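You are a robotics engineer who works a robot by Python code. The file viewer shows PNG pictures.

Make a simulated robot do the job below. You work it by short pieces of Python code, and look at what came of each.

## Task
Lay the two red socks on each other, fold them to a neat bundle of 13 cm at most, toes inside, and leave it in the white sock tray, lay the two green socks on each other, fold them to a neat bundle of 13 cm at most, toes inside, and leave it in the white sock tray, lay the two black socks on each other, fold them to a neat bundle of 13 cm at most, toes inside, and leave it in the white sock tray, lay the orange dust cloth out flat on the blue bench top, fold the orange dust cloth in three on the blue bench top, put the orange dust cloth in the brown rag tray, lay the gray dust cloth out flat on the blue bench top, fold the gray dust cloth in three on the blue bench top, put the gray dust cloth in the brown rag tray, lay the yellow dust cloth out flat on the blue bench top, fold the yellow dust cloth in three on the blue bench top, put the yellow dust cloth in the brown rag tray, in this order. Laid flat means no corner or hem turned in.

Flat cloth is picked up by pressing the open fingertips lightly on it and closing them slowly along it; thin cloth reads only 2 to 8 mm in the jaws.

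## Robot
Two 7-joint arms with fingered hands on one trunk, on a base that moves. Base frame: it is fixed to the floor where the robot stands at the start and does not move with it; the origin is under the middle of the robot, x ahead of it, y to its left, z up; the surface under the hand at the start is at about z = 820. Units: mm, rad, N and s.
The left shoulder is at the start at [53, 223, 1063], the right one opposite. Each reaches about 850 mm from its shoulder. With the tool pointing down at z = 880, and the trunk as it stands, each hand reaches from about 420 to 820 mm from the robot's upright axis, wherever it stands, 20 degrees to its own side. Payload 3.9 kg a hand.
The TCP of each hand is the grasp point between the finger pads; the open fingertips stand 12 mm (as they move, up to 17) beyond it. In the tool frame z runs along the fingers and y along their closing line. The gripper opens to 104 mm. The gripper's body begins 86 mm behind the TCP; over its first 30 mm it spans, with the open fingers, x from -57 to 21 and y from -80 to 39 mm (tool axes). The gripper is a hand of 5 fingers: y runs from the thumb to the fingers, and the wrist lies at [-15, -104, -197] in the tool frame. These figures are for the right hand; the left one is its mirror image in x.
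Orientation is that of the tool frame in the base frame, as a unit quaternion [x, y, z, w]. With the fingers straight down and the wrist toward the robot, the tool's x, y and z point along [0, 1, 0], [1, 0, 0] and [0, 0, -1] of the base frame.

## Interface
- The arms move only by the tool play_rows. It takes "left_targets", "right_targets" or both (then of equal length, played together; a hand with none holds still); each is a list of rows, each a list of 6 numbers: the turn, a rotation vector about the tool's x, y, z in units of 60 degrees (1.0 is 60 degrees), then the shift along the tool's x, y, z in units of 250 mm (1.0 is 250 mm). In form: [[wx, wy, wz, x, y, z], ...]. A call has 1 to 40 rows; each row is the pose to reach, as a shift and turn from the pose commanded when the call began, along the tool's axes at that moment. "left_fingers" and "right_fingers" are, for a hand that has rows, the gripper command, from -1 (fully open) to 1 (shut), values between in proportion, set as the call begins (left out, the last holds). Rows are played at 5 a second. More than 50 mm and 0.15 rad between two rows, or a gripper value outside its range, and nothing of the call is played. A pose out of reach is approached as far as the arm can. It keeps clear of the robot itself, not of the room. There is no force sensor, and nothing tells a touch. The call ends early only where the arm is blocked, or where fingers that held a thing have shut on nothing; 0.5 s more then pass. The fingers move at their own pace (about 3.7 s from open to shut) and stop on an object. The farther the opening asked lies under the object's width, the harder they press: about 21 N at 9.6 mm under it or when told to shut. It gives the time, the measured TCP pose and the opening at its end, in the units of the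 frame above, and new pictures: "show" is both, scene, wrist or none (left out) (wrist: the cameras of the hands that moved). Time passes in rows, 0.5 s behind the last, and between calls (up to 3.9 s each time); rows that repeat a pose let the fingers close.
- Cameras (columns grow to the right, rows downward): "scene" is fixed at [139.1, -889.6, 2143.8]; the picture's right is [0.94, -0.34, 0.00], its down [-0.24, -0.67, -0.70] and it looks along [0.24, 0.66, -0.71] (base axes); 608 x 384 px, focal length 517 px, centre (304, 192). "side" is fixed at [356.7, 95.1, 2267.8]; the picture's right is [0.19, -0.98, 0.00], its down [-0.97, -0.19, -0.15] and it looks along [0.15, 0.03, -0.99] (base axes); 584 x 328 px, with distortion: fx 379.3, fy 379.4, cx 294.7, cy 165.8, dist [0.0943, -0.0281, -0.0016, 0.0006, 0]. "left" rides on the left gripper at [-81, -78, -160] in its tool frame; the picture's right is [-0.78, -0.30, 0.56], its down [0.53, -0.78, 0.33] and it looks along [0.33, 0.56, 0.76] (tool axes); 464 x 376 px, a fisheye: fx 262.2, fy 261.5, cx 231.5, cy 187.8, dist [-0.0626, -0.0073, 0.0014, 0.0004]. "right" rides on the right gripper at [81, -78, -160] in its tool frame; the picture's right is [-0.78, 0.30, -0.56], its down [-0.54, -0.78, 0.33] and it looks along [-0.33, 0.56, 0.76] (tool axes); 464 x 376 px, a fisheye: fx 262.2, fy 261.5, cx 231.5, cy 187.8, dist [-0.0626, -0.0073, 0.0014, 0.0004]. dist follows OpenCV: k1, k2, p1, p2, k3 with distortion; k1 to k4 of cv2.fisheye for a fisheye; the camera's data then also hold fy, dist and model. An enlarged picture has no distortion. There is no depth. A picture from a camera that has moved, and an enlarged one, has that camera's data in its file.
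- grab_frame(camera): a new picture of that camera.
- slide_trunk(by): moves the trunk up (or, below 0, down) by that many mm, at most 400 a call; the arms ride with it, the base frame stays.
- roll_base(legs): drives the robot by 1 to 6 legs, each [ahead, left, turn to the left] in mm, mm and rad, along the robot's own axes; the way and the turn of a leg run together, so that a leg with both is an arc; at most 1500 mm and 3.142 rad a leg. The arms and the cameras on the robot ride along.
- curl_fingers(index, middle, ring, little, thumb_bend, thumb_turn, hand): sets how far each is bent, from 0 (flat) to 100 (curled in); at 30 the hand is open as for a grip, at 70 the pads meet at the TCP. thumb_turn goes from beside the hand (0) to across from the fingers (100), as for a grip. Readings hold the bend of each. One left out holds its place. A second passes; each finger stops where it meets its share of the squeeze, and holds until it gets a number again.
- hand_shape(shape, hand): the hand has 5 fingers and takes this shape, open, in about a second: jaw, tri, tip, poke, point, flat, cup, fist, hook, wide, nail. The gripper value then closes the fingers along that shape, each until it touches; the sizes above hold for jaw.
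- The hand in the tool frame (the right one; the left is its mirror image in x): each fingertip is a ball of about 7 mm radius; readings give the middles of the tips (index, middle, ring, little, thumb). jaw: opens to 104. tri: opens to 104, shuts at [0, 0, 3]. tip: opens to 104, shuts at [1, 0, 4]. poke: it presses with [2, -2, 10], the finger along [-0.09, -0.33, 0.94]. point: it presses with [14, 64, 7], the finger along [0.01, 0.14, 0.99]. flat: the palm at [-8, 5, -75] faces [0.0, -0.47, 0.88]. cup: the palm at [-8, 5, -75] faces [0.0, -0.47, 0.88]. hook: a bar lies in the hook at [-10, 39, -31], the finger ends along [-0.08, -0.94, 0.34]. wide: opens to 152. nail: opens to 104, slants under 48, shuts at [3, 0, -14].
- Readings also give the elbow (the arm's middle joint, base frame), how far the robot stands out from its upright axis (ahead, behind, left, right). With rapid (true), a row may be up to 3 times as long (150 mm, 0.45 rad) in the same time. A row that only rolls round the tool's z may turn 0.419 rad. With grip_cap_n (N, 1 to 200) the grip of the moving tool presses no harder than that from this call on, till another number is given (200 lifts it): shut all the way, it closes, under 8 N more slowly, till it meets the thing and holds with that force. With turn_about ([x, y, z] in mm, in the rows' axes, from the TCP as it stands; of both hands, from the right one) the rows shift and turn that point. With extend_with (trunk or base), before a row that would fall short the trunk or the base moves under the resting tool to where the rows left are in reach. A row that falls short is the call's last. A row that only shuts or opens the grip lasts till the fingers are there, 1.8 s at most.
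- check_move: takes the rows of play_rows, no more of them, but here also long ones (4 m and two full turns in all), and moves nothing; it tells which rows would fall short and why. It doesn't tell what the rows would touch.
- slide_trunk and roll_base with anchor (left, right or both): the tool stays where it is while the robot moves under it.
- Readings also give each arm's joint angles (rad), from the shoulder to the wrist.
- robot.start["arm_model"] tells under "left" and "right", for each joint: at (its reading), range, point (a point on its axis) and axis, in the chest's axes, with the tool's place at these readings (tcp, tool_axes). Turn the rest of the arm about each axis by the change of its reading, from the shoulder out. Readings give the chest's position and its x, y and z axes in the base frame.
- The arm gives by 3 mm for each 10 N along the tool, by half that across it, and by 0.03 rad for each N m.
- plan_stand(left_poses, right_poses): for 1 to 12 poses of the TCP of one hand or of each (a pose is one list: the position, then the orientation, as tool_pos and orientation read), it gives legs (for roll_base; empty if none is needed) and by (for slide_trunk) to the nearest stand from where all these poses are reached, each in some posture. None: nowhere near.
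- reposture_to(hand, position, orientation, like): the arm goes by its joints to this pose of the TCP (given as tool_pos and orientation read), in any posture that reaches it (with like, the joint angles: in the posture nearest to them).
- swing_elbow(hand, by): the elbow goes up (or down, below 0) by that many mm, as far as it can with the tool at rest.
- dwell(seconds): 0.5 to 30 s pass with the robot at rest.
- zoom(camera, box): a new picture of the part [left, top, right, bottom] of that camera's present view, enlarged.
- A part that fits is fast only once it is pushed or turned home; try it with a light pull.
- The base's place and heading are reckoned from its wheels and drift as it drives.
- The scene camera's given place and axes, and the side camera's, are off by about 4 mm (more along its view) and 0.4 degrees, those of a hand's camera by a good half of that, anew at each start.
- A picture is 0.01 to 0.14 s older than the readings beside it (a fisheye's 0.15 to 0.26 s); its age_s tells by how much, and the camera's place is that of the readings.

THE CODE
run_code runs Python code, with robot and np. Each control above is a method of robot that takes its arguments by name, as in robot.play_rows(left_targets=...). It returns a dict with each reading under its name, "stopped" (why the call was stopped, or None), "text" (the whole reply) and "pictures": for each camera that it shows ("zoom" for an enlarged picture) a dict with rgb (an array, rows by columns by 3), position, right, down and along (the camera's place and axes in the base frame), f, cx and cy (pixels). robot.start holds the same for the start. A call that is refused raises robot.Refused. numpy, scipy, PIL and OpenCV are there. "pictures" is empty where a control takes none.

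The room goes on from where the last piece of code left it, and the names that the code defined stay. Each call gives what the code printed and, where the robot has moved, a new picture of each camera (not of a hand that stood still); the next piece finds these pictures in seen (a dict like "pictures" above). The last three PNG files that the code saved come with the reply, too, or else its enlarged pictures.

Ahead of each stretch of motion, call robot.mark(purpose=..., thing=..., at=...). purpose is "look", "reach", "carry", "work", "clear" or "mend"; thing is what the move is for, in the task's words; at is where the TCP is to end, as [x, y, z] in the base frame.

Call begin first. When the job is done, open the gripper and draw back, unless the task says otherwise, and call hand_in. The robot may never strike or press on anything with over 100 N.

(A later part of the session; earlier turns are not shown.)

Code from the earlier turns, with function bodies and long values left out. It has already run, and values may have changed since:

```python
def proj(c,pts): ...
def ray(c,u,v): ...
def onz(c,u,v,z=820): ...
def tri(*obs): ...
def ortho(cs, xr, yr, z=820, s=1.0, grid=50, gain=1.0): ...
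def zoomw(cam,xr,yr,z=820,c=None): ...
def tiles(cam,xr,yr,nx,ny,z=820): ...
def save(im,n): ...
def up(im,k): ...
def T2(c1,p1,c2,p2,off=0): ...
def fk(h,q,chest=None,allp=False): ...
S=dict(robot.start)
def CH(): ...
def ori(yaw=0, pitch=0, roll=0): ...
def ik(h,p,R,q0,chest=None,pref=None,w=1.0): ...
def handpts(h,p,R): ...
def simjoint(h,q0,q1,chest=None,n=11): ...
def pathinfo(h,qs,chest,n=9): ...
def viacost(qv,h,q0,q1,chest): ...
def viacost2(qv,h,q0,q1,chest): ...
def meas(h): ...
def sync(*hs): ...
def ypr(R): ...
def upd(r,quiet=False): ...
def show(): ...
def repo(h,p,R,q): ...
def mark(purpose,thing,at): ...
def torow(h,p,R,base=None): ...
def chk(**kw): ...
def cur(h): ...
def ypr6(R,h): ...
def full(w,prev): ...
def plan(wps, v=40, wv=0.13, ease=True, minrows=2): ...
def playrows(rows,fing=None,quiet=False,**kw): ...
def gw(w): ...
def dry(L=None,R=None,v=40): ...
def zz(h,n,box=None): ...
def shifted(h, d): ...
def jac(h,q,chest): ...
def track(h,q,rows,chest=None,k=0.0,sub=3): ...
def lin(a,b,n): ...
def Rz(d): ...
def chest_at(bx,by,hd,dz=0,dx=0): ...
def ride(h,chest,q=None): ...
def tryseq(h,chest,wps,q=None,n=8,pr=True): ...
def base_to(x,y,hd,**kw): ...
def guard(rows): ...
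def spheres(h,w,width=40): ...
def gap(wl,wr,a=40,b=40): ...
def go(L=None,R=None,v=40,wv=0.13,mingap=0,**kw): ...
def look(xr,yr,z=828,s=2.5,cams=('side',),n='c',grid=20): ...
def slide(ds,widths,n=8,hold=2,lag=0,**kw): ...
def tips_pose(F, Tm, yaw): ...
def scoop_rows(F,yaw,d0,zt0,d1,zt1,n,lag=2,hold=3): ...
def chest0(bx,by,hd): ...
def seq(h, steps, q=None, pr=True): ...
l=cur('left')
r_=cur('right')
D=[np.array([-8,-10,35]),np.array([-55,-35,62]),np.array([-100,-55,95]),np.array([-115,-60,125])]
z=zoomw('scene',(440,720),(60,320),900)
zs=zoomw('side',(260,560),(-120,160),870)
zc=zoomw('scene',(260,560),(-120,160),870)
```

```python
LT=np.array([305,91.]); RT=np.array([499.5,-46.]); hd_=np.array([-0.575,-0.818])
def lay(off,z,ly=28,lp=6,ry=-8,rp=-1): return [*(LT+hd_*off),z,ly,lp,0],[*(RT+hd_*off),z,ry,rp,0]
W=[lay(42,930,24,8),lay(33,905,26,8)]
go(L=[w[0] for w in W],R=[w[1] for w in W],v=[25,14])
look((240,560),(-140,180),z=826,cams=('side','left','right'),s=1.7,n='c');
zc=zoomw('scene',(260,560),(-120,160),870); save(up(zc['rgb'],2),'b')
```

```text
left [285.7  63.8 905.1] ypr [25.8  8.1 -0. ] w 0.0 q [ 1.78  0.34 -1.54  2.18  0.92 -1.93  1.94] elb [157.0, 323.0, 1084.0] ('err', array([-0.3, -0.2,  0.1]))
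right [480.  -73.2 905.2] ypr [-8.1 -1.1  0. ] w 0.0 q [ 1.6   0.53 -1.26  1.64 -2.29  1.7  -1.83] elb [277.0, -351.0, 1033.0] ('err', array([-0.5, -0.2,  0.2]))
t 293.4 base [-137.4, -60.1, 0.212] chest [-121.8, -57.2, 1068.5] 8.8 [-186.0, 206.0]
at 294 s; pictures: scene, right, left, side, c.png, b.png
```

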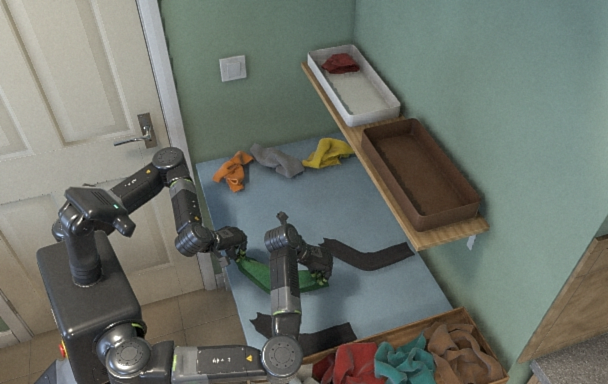

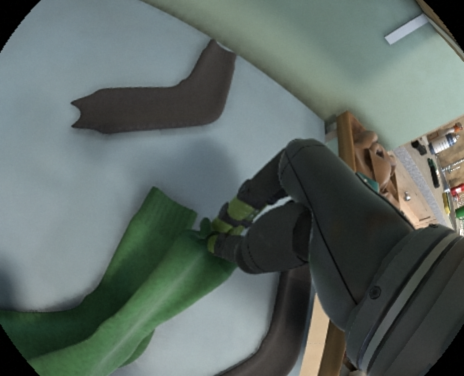

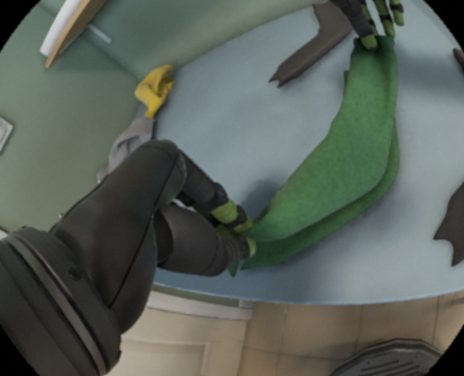

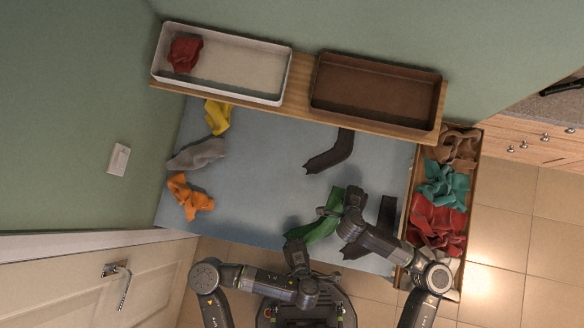

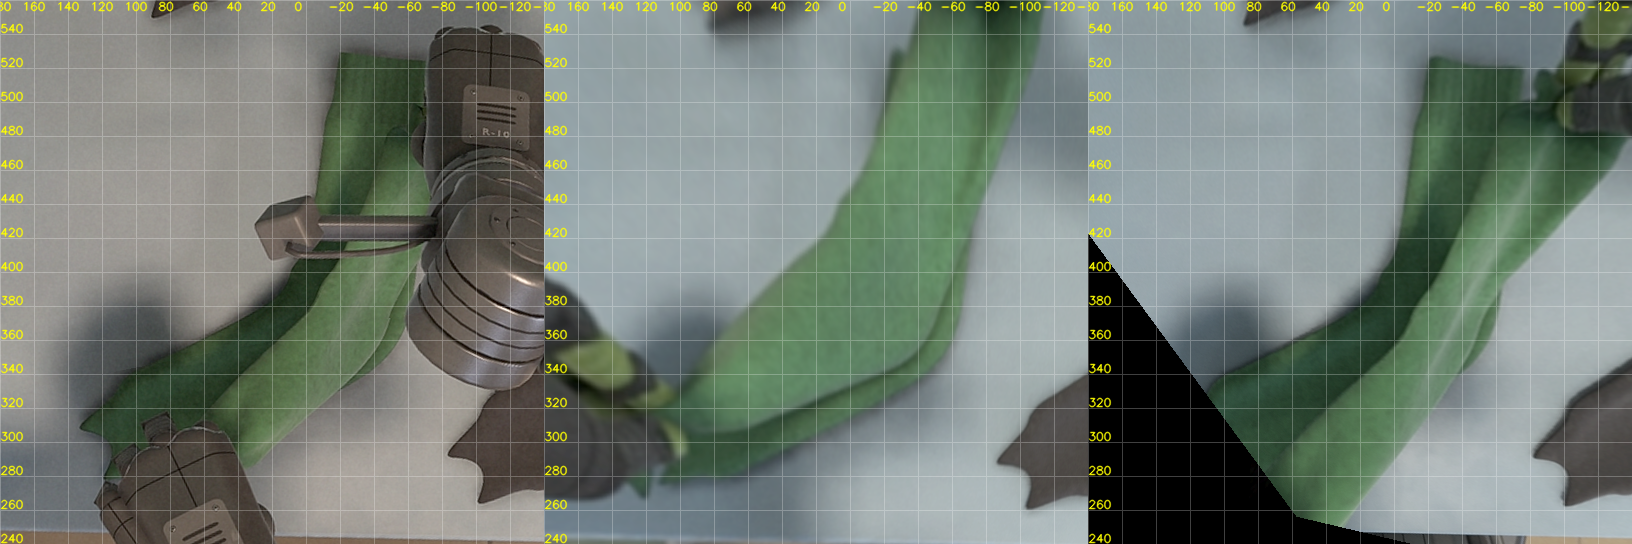

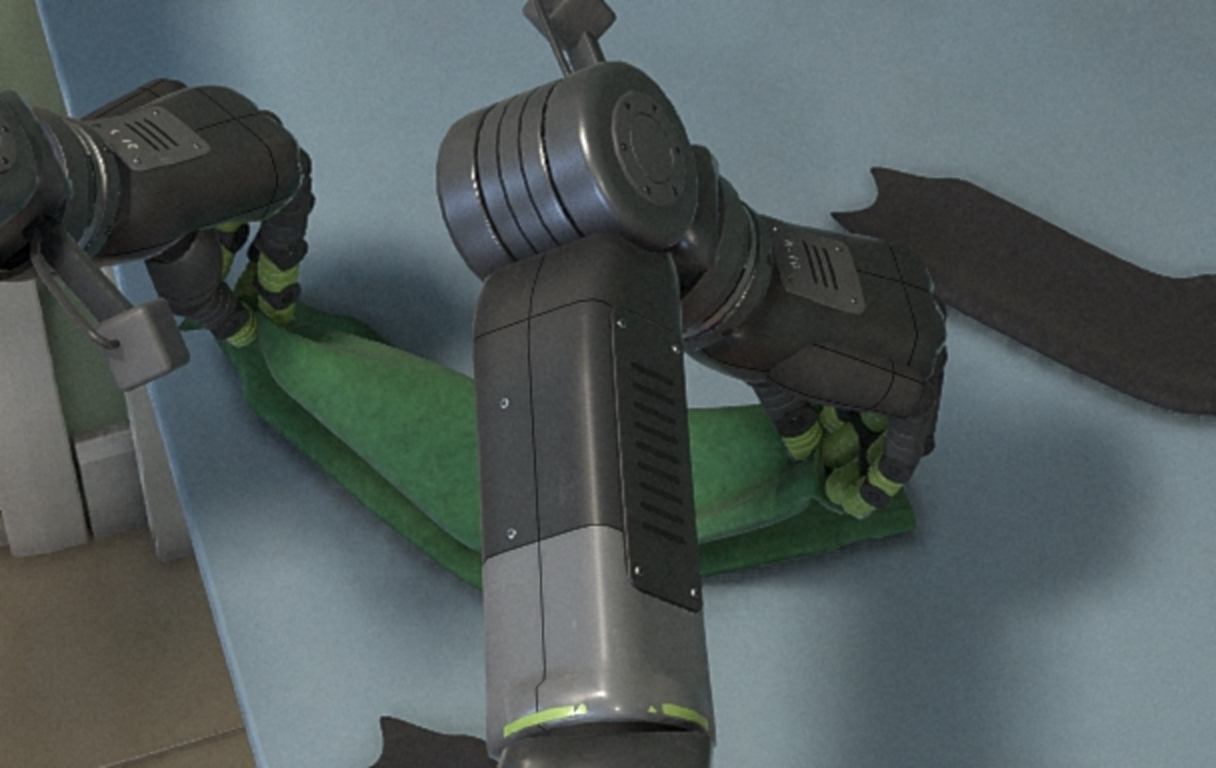

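```python
W=[lay(34,890,27,7),lay(20,870,28,5),lay(6,852,29,3),lay(0,840,29,2,-8,0)]
go(L=[w[0] for w in W],R=[w[1] for w in W],v=11,quiet=True)
slide({'left':[0,0,1],'right':[0,14,1]},{'left':38,'right':34},n=6,hold=1,lag=1)
zz('left','a');zz('right','b');
look((240,560),(-140,180),z=828,cams=('side','left','right'),s=1.7,n='c');
```

```text
left [304.7  91.  839.3] ypr [29.   2.4 -0. ] w 38.3 q [ 1.77  0.42 -1.73  2.09  0.91 -1.71  1.97] elb [144.0, 345.0, 1076.0] ('err', array([-0.3, -0. ,  0.3]))
right [512.9 -47.6 839.7] ypr [-8.   0.  -0.2] w 34.0 q [ 1.52  0.43 -1.34  1.46 -2.4   1.54 -1.83] elb [279.0, -322.0, 1006.0] ('err', array([-0.5,  0.3,  0.7]))
t 298.5 base [-137.4, -60.1, 0.212] chest [-121.7, -57.0, 1068.9] 8.8 [-186.0, 206.0]
at 298 s; pictures: scene, right, left, side, a.png, b.png, c.png
```

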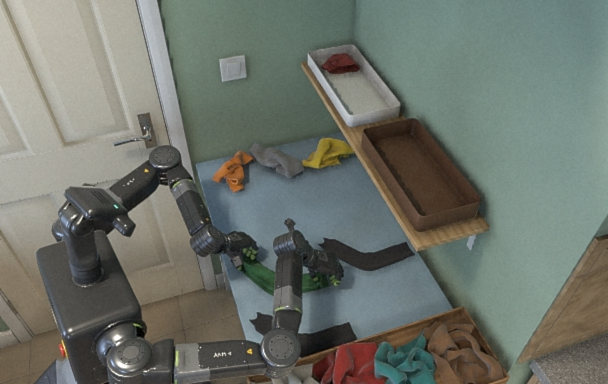

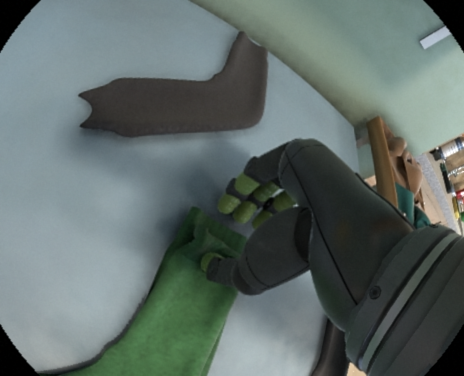

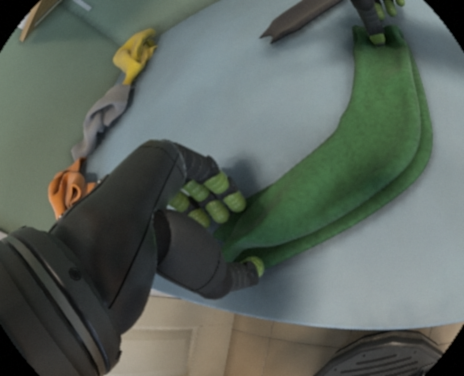

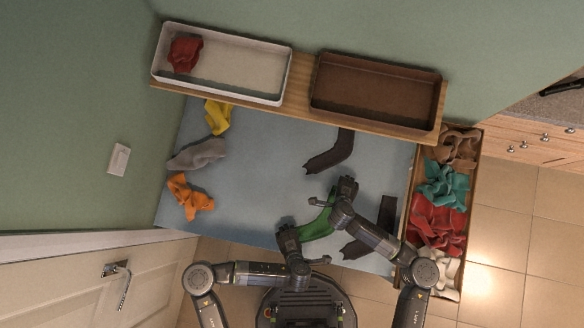

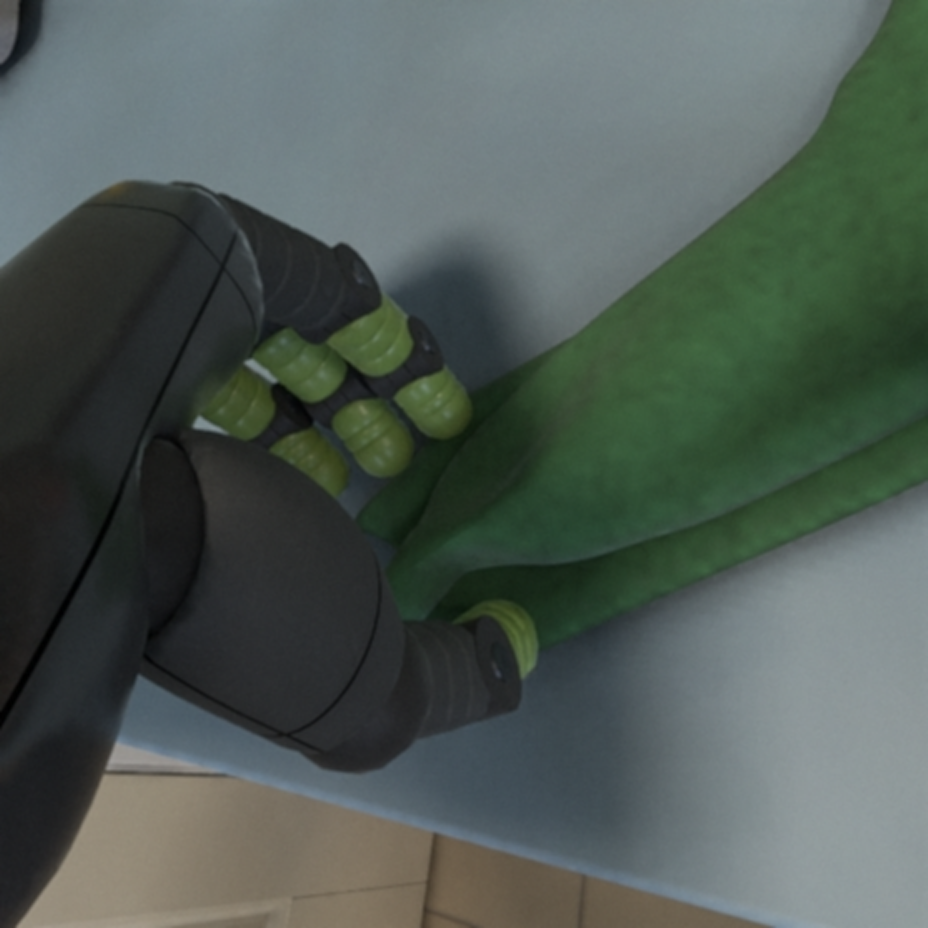

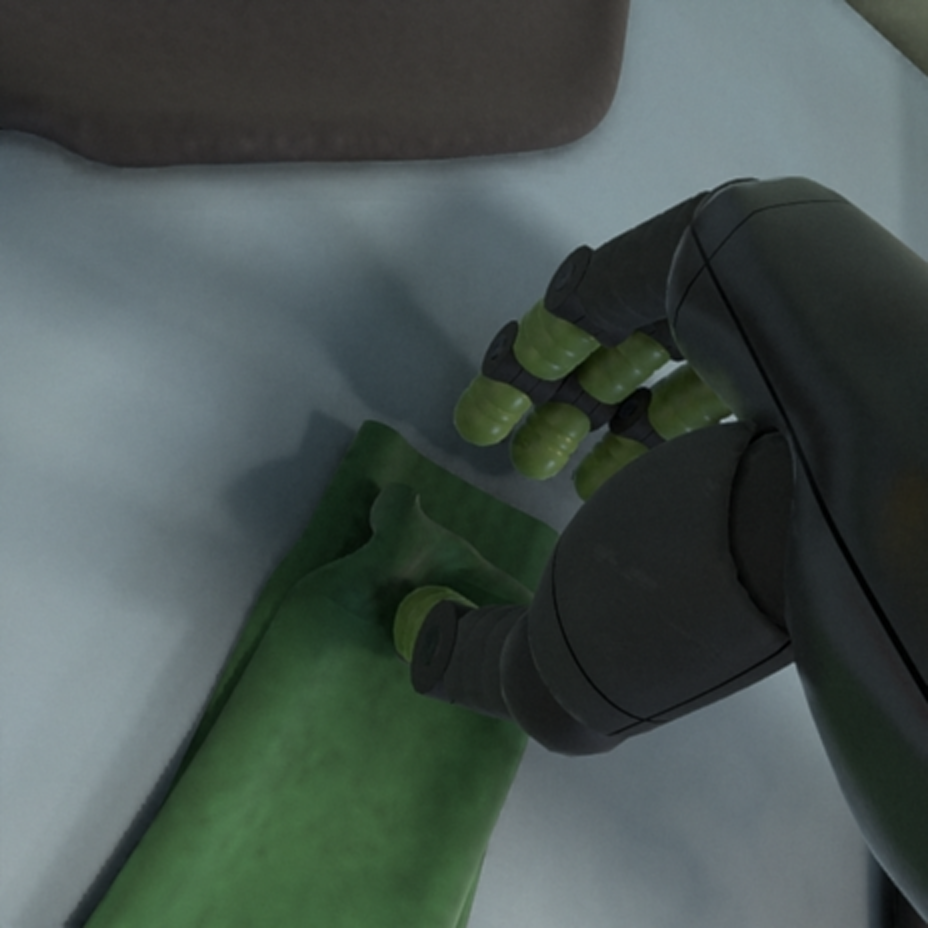

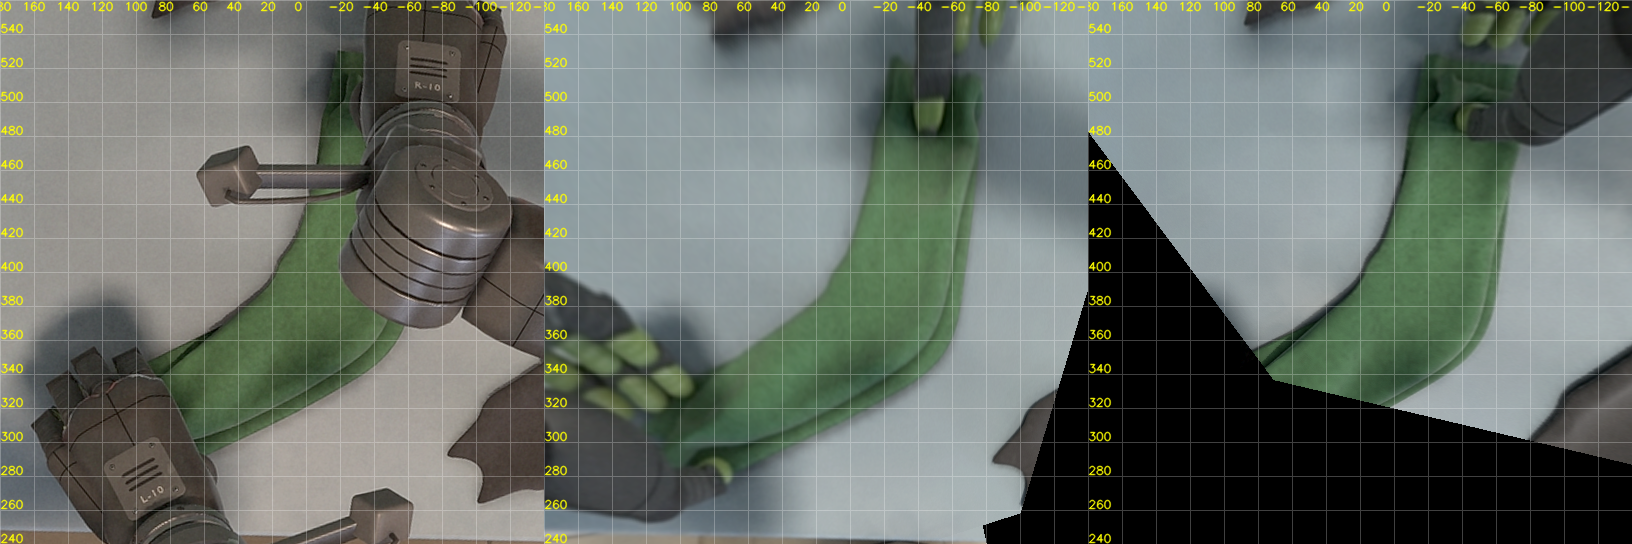

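```python
mark('reach','green socks',[298,103,833])
go(L=[[304,92,862,27,2,0],[298,103,880,-20,4,0],[296,107,872,-60,5,0]],R=[[516,-50,865,-8,0,0],[480,-160,915,-4,0,0],[400,-285,950,0,0,0]],v=[16,40,40],wv=0.14,wl=38,wr=30)
look((240,560),(-140,180),z=828,cams=('side','left','scene'),s=1.7,n='c');
look((250,350),(50,150),z=826,cams=('left','scene'),s=5,n='b',grid=10);
zz('left','a');
```

```text
left [295.8 106.4 872.6] ypr [-59.9   4.8   0.1] w 38.3 q [ 1.8   0.85 -1.67  1.97  1.72 -0.79 -0.19] elb [45.0, 445.0, 1079.0] ('err', array([-0.2, -0.6,  0.6]))
right [ 399.1 -284.8  950. ] ypr [-0.2 -0.2  0.1] w 31.4 q [ 1.58  1.26 -1.11  2.12 -1.99  1.54 -2.14] elb [138.9, -543.0, 1056.0] ('err', array([-0.9,  0.2, -0. ]))
t 302.4 base [-137.4, -60.1, 0.212] chest [-122.7, -57.7, 1068.8] 8.7 [-186.0, 206.0]
at 302 s; pictures: scene, right, left, side, c.png, b.png, a.png
```

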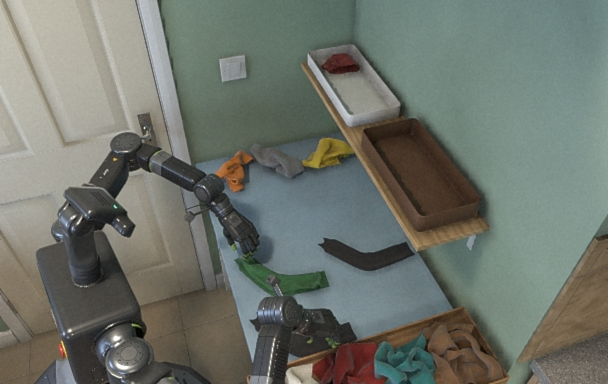

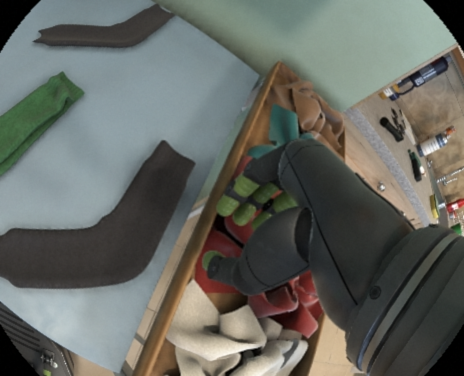

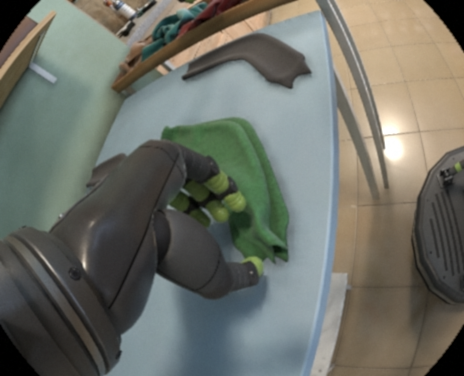

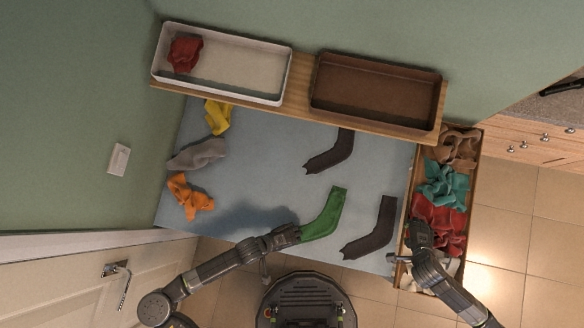

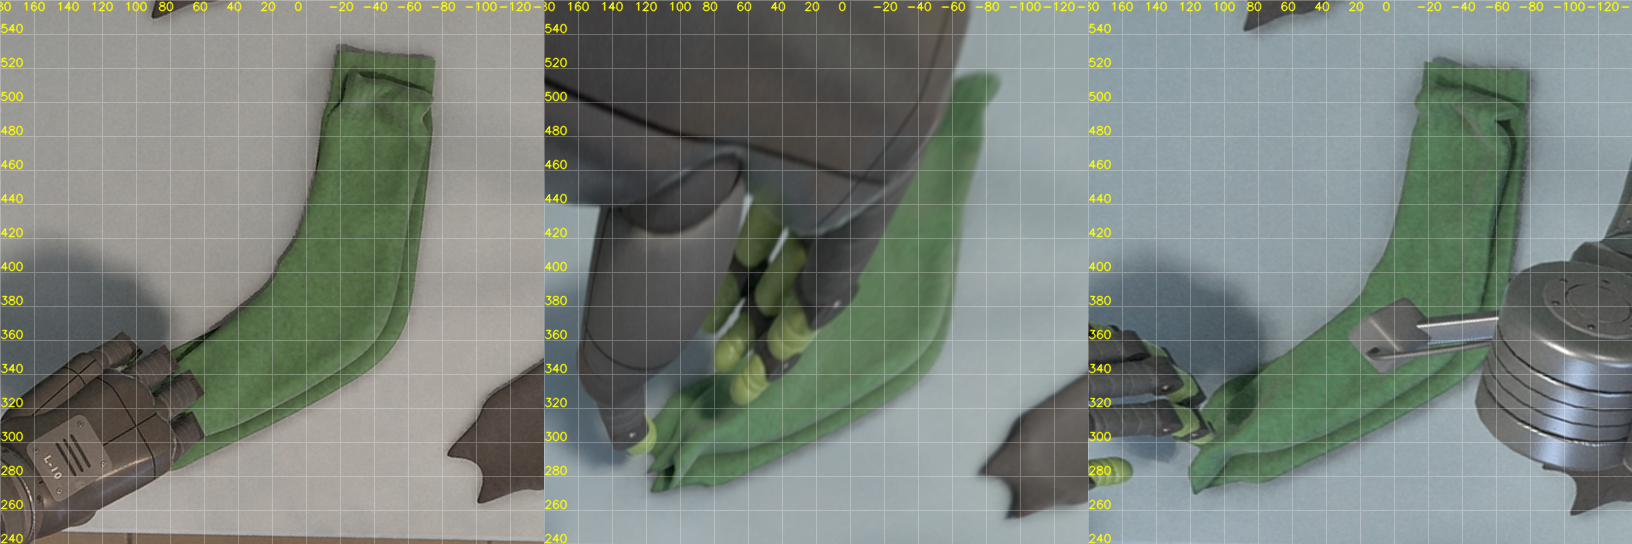

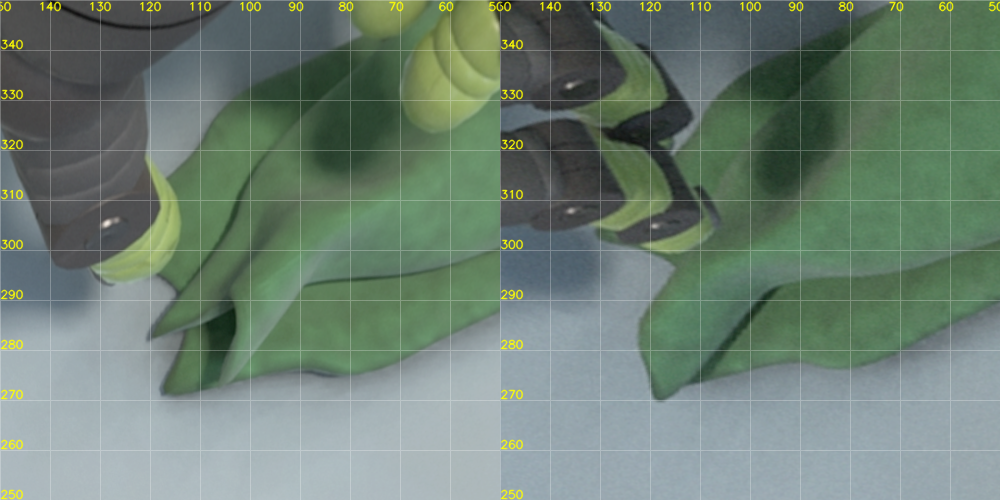

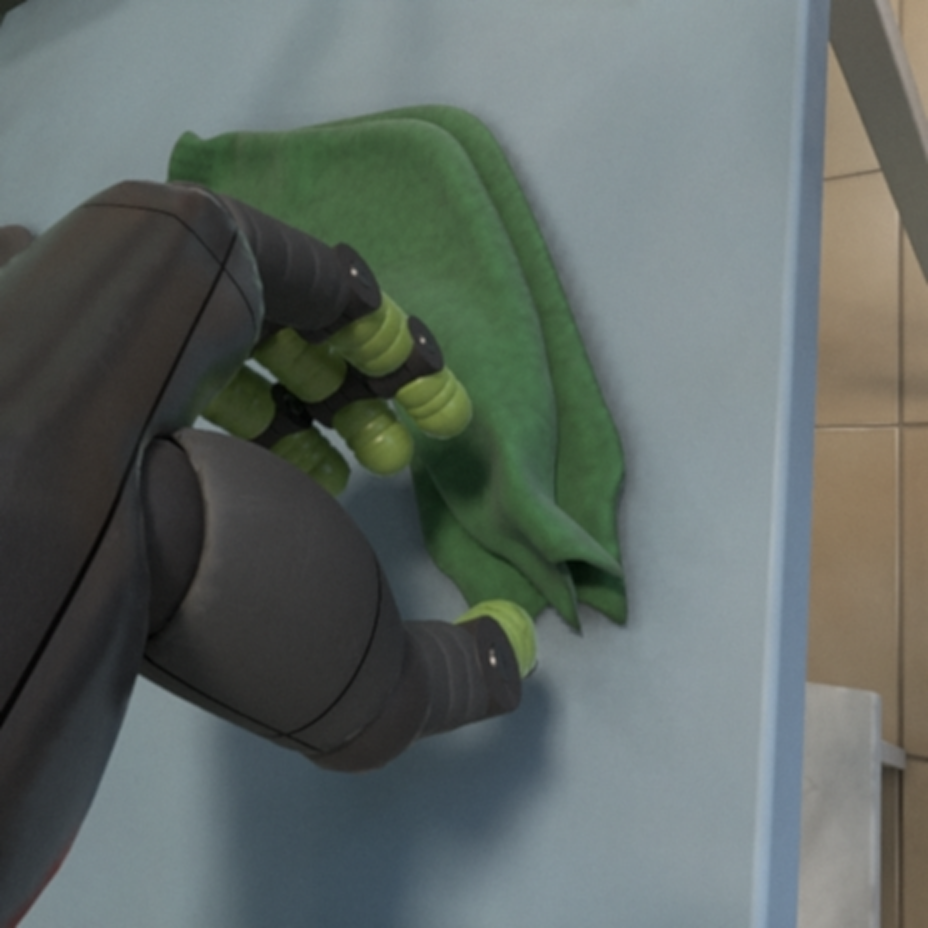

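```python
u=np.array([np.cos(np.radians(-60)),np.sin(np.radians(-60))])
F=[*(np.array([288.,112.])+u*49),832.3]
rows=scoop_rows(F,-60,58,827.2,18,828.8,7); print(rows.round(1)); print(tips_pose(F,[*(np.array(F[:2])-u*58),827.2],-60))
```

```text
[[297.8  94.9 833.2 -60.    5.    0. ]
 [297.8  94.9 833.2 -60.    5.    0. ]
 [299.3  92.5 833.3 -60.    5.3   0. ]
 [300.7  90.  833.5 -60.    5.7   0. ]
 [302.1  87.6 833.6 -60.    6.2   0. ]
 [303.5  85.1 833.7 -60.    6.8   0. ]
 [304.9  82.7 833.8 -60.    7.7   0. ]
 [306.3  80.3 833.9 -60.    8.9   0. ]
 [307.7  77.9 834.  -60.   11.    0. ]
 [307.7  77.9 834.  -60.   11.    0. ]
 [307.7  77.9 834.  -60.   11.    0. ]
 [307.7  77.9 834.  -60.   11.    0. ]]
(array([297.84671215,  94.94499427, 833.23654719, -60.        ,
         5.02515249,   0.        ]), np.float64(44.22379238764852))
at 302 s; pictures: none, as the robot has not moved
```

```python
rows[:,2]-=0.7; rows[:,4]+=0.6
go(L=[[297.8,95,848],list(rows[0])],v=[16,8],wl=44)
playrows({'left':rows},{'left':1})
print(S['left_fingertips'])
zz('left','a');
z=zoomw('scene',(260,360),(30,130),835); save(up(z['rgb'],2),'b')
```

```text
left [297.5  94.5 835. ] ypr [-59.9   5.4   0.1] w 43.9 q [ 1.75  0.81 -1.73  1.96  1.64 -0.7  -0.16] elb [55.0, 439.0, 1065.0] ('err', array([-0.3, -0.4,  2.5]))
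right [ 398.9 -285.   950.3] ypr [-0.2 -0.2  0.1] w 31.4 q [ 1.58  1.26 -1.1   2.12 -1.99  1.54 -2.14] elb [139.0, -543.0, 1055.0] ('err', array([-1.1,  0. ,  0.3]))
t 303.8 base [-137.4, -60.1, 0.212] chest [-122.8, -57.8, 1067.9] 8.8 [-186.0, 206.0]
left [308.2  78.  835.8] ypr [-60.   11.6   0.1] w 0.0 q [ 1.69  0.81 -1.7   1.95  1.64 -0.6  -0.2 ] elb [55.0, 438.0, 1051.0] ('err', array([0.5, 0.1, 2.5]))
right [ 399.3 -285.1  949.8] ypr [-0.2 -0.2  0.1] w 31.4 q [ 1.58  1.26 -1.1   2.11 -1.99  1.54 -2.14] elb [139.0, -543.0, 1055.0] ('err', array([-0.7, -0.1, -0.2]))
t 308.5 base [-137.4, -60.1, 0.212] chest [-122.8, -57.7, 1067.8] 8.8 [-186.0, 206.0]
[[-7.0, 5.8, 5.2], [9.6, 5.0, 3.5], [29.3, 0.6, 0.2], [43.6, 0.5, -12.2], [0.6, -9.9, 4.1]]
at 309 s; pictures: scene, left, side, a.png, b.png
```

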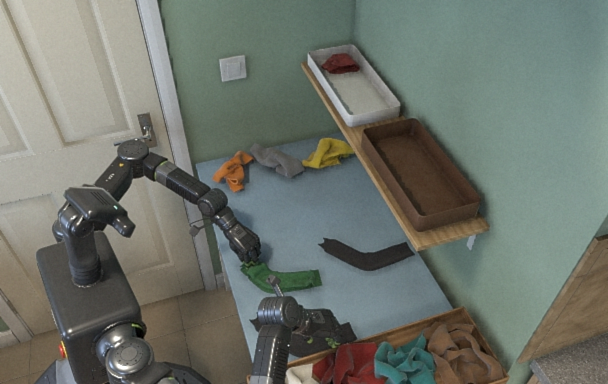

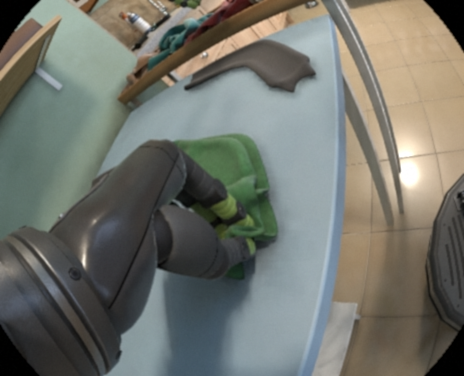

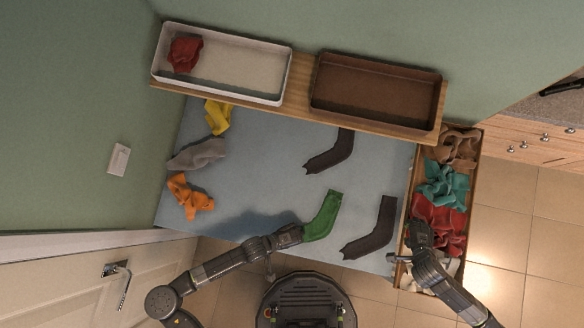

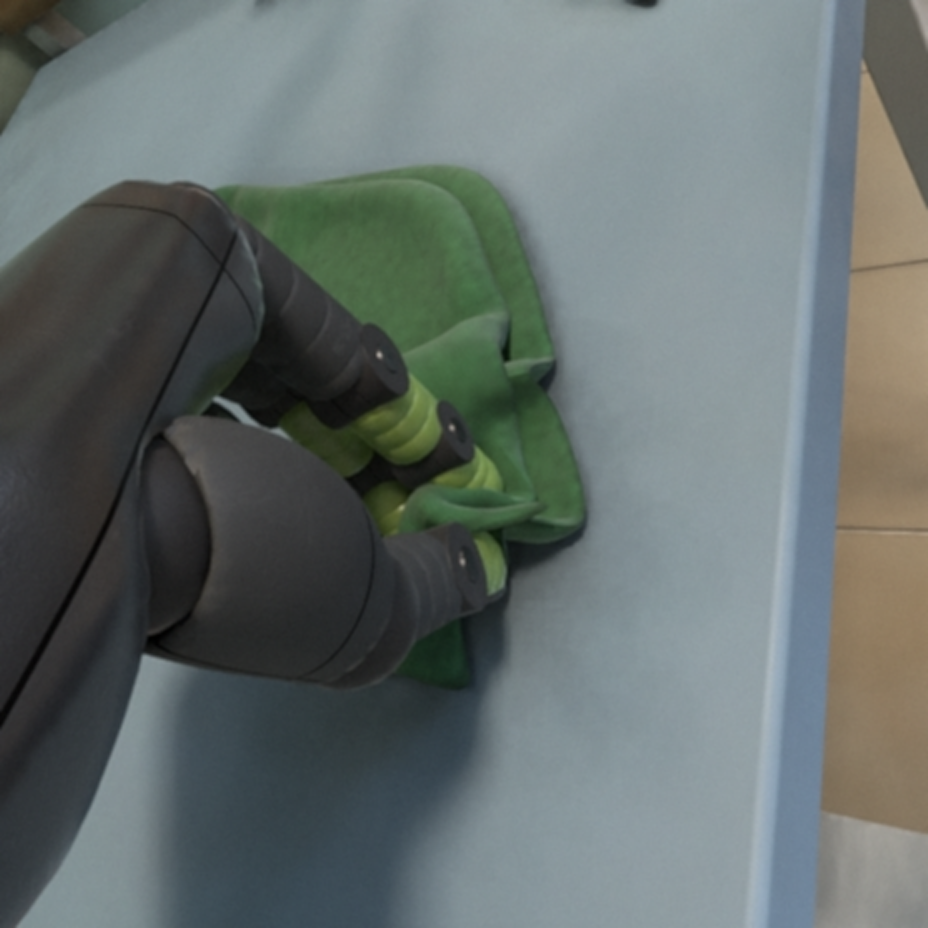

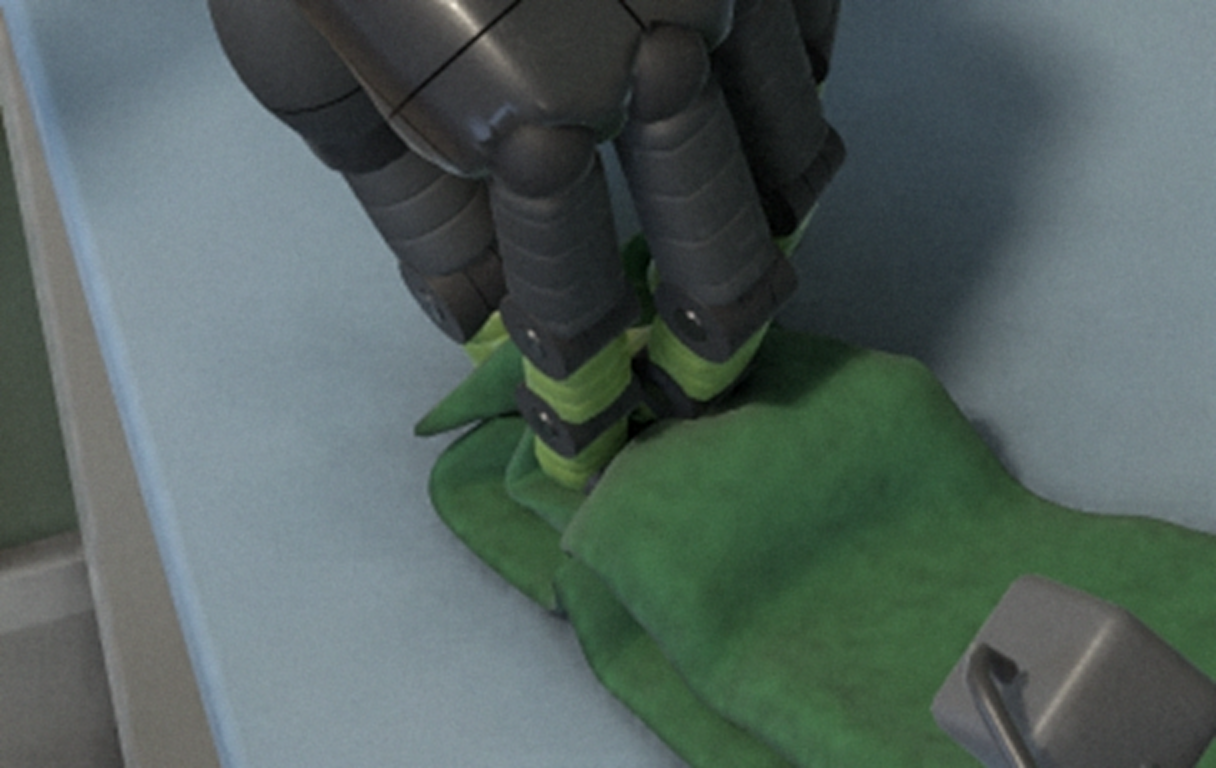

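```python
mark('work','green socks',[372,-15,852])
go(L=[[306,82,850,-60,8,0],[312,70,872,-60,-2,0]],v=12)
zz('left','a');
z=zoomw('scene',(260,400),(-20,130),845); save(up(z['rgb'],2),'b')
look((240,560),(-140,180),z=828,cams=('side','scene'),s=2.2,n='c');
```

```text
left [311.1  70.3 872.6] ypr [-60.   -2.    0.1] w 0.0 q [ 1.85  0.66 -1.69  1.88  1.69 -0.89 -0.06] elb [93.0, 406.0, 1095.0] ('err', array([-0.9,  0.3,  0.6]))
right [ 399.5 -285.3  949.6] ypr [-0.2 -0.2  0.1] w 31.4 q [ 1.58  1.26 -1.1   2.12 -1.99  1.54 -2.14] elb [139.0, -543.0, 1055.0] ('err', array([-0.5, -0.3, -0.4]))
t 310.8 base [-137.4, -60.1, 0.212] chest [-122.1, -57.9, 1067.8] 8.8 [-186.0, 206.0]
at 311 s; pictures: scene, left, side, a.png, b.png, c.png
```

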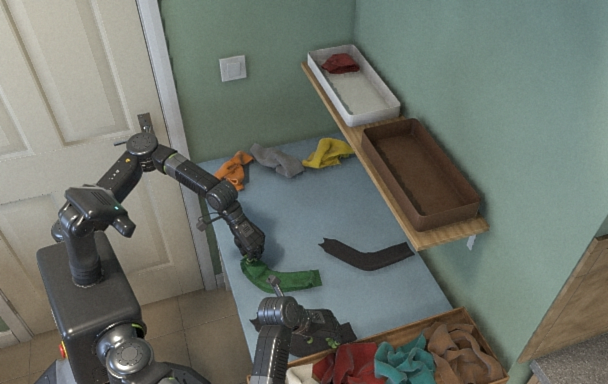

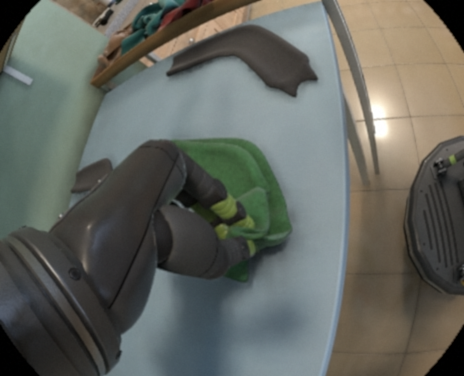

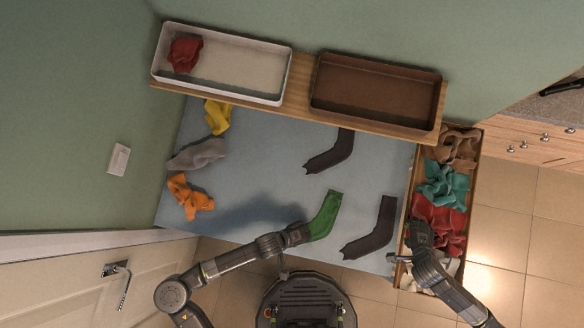

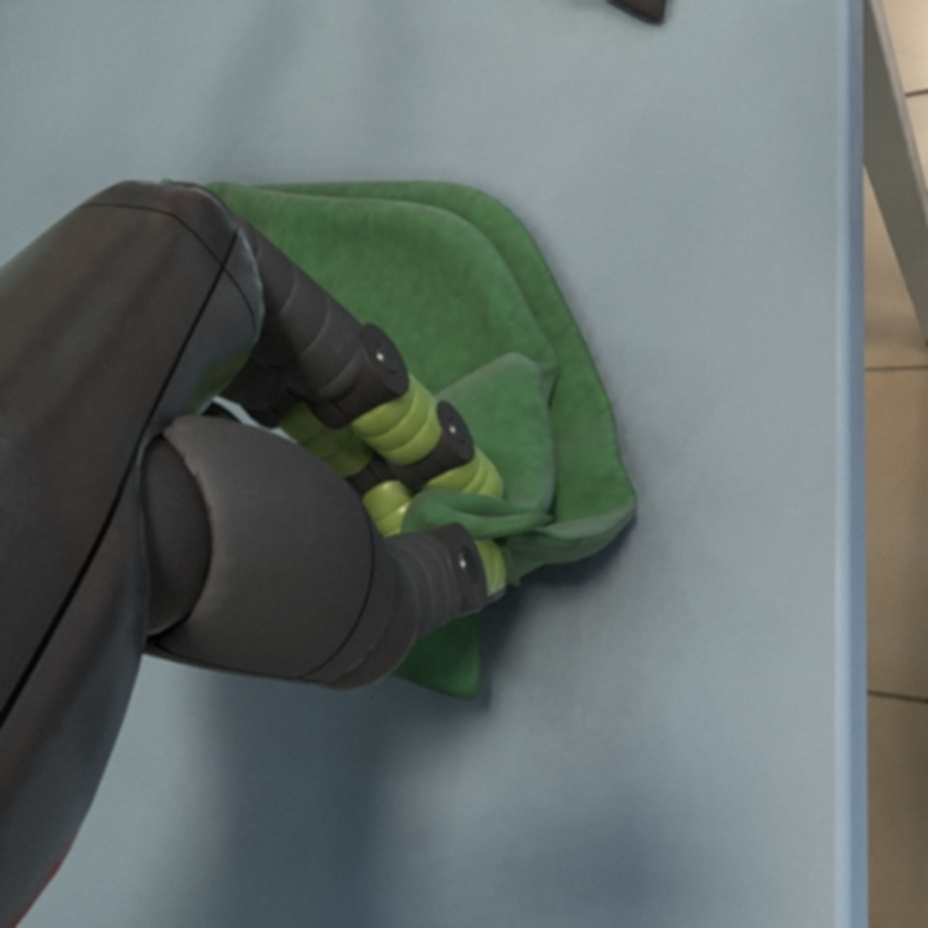

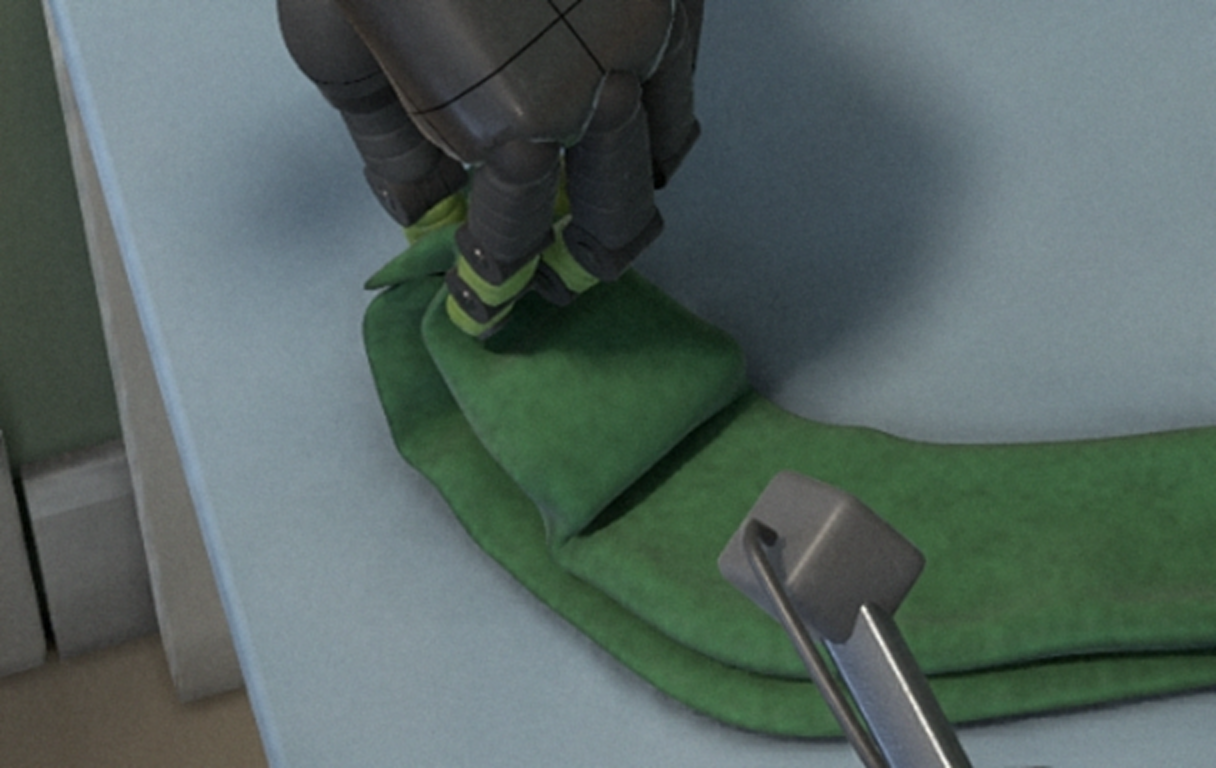

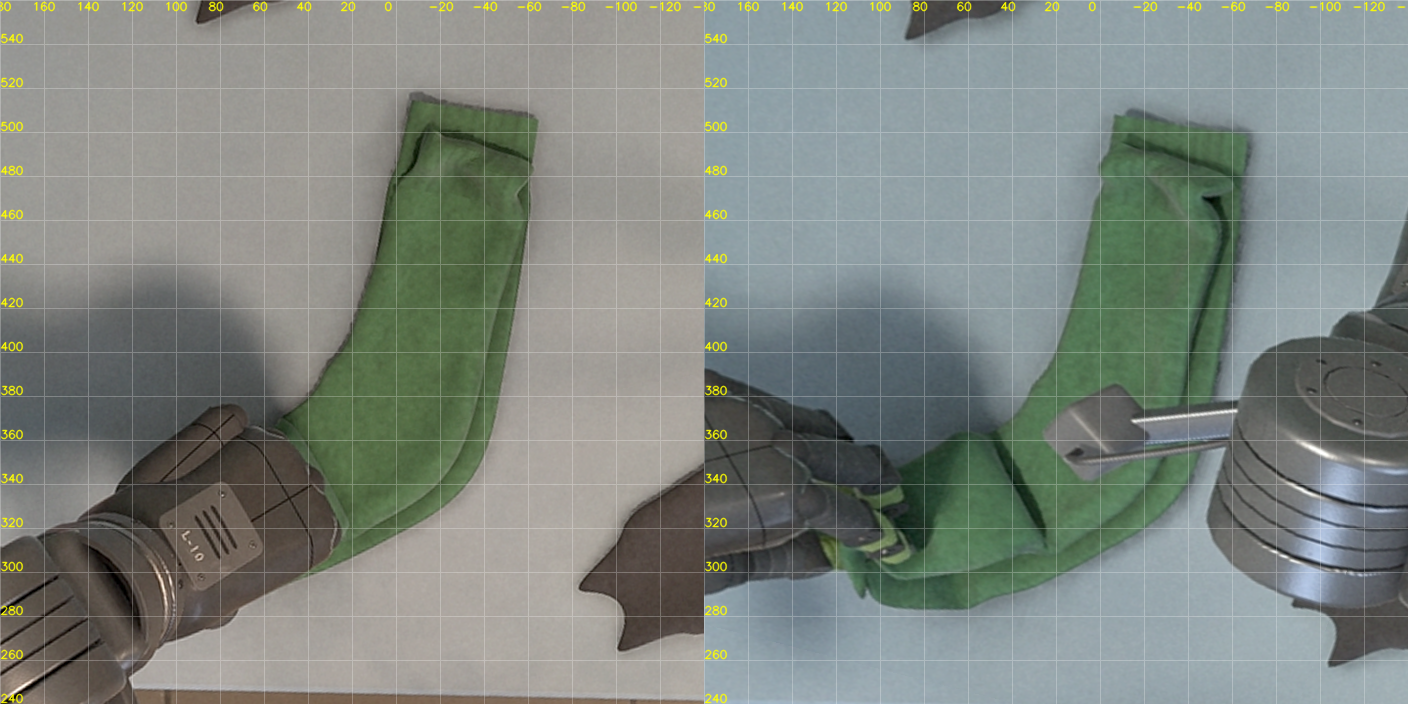

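```python
go(L=[[322,55,888,-57,-10,0],[345,30,891,-50,-20,0],[370,12,874,-43,-29,0],[383,3,854,-40,-35,0]],v=14)
zz('left','a');
z=zoomw('scene',(280,440),(-60,100),845); save(up(z['rgb'],2),'b')
look((260,540),(-100,120),z=835,cams=('side','left','scene'),s=2.2,n='c');
```

```text
left [382.7   3.  854.4] ypr [-39.9 -35.2   0.3] w 0.0 q [ 1.88 -0.04 -1.82  1.02  1.84 -1.41  0.12] elb [190.0, 203.0, 1111.0] ('err', array([-0.3,  0. ,  0.4]))
right [ 399.5 -285.5  949.5] ypr [-0.2 -0.2  0.1] w 31.4 q [ 1.58  1.26 -1.11  2.12 -1.99  1.54 -2.14] elb [139.0, -543.0, 1056.0] ('err', array([-0.5, -0.5, -0.5]))
t 313.1 base [-137.4, -60.1, 0.212] chest [-121.7, -59.2, 1068.9] 8.7 [-186.0, 206.0]
at 313 s; pictures: scene, left, side, a.png, b.png, c.png
```

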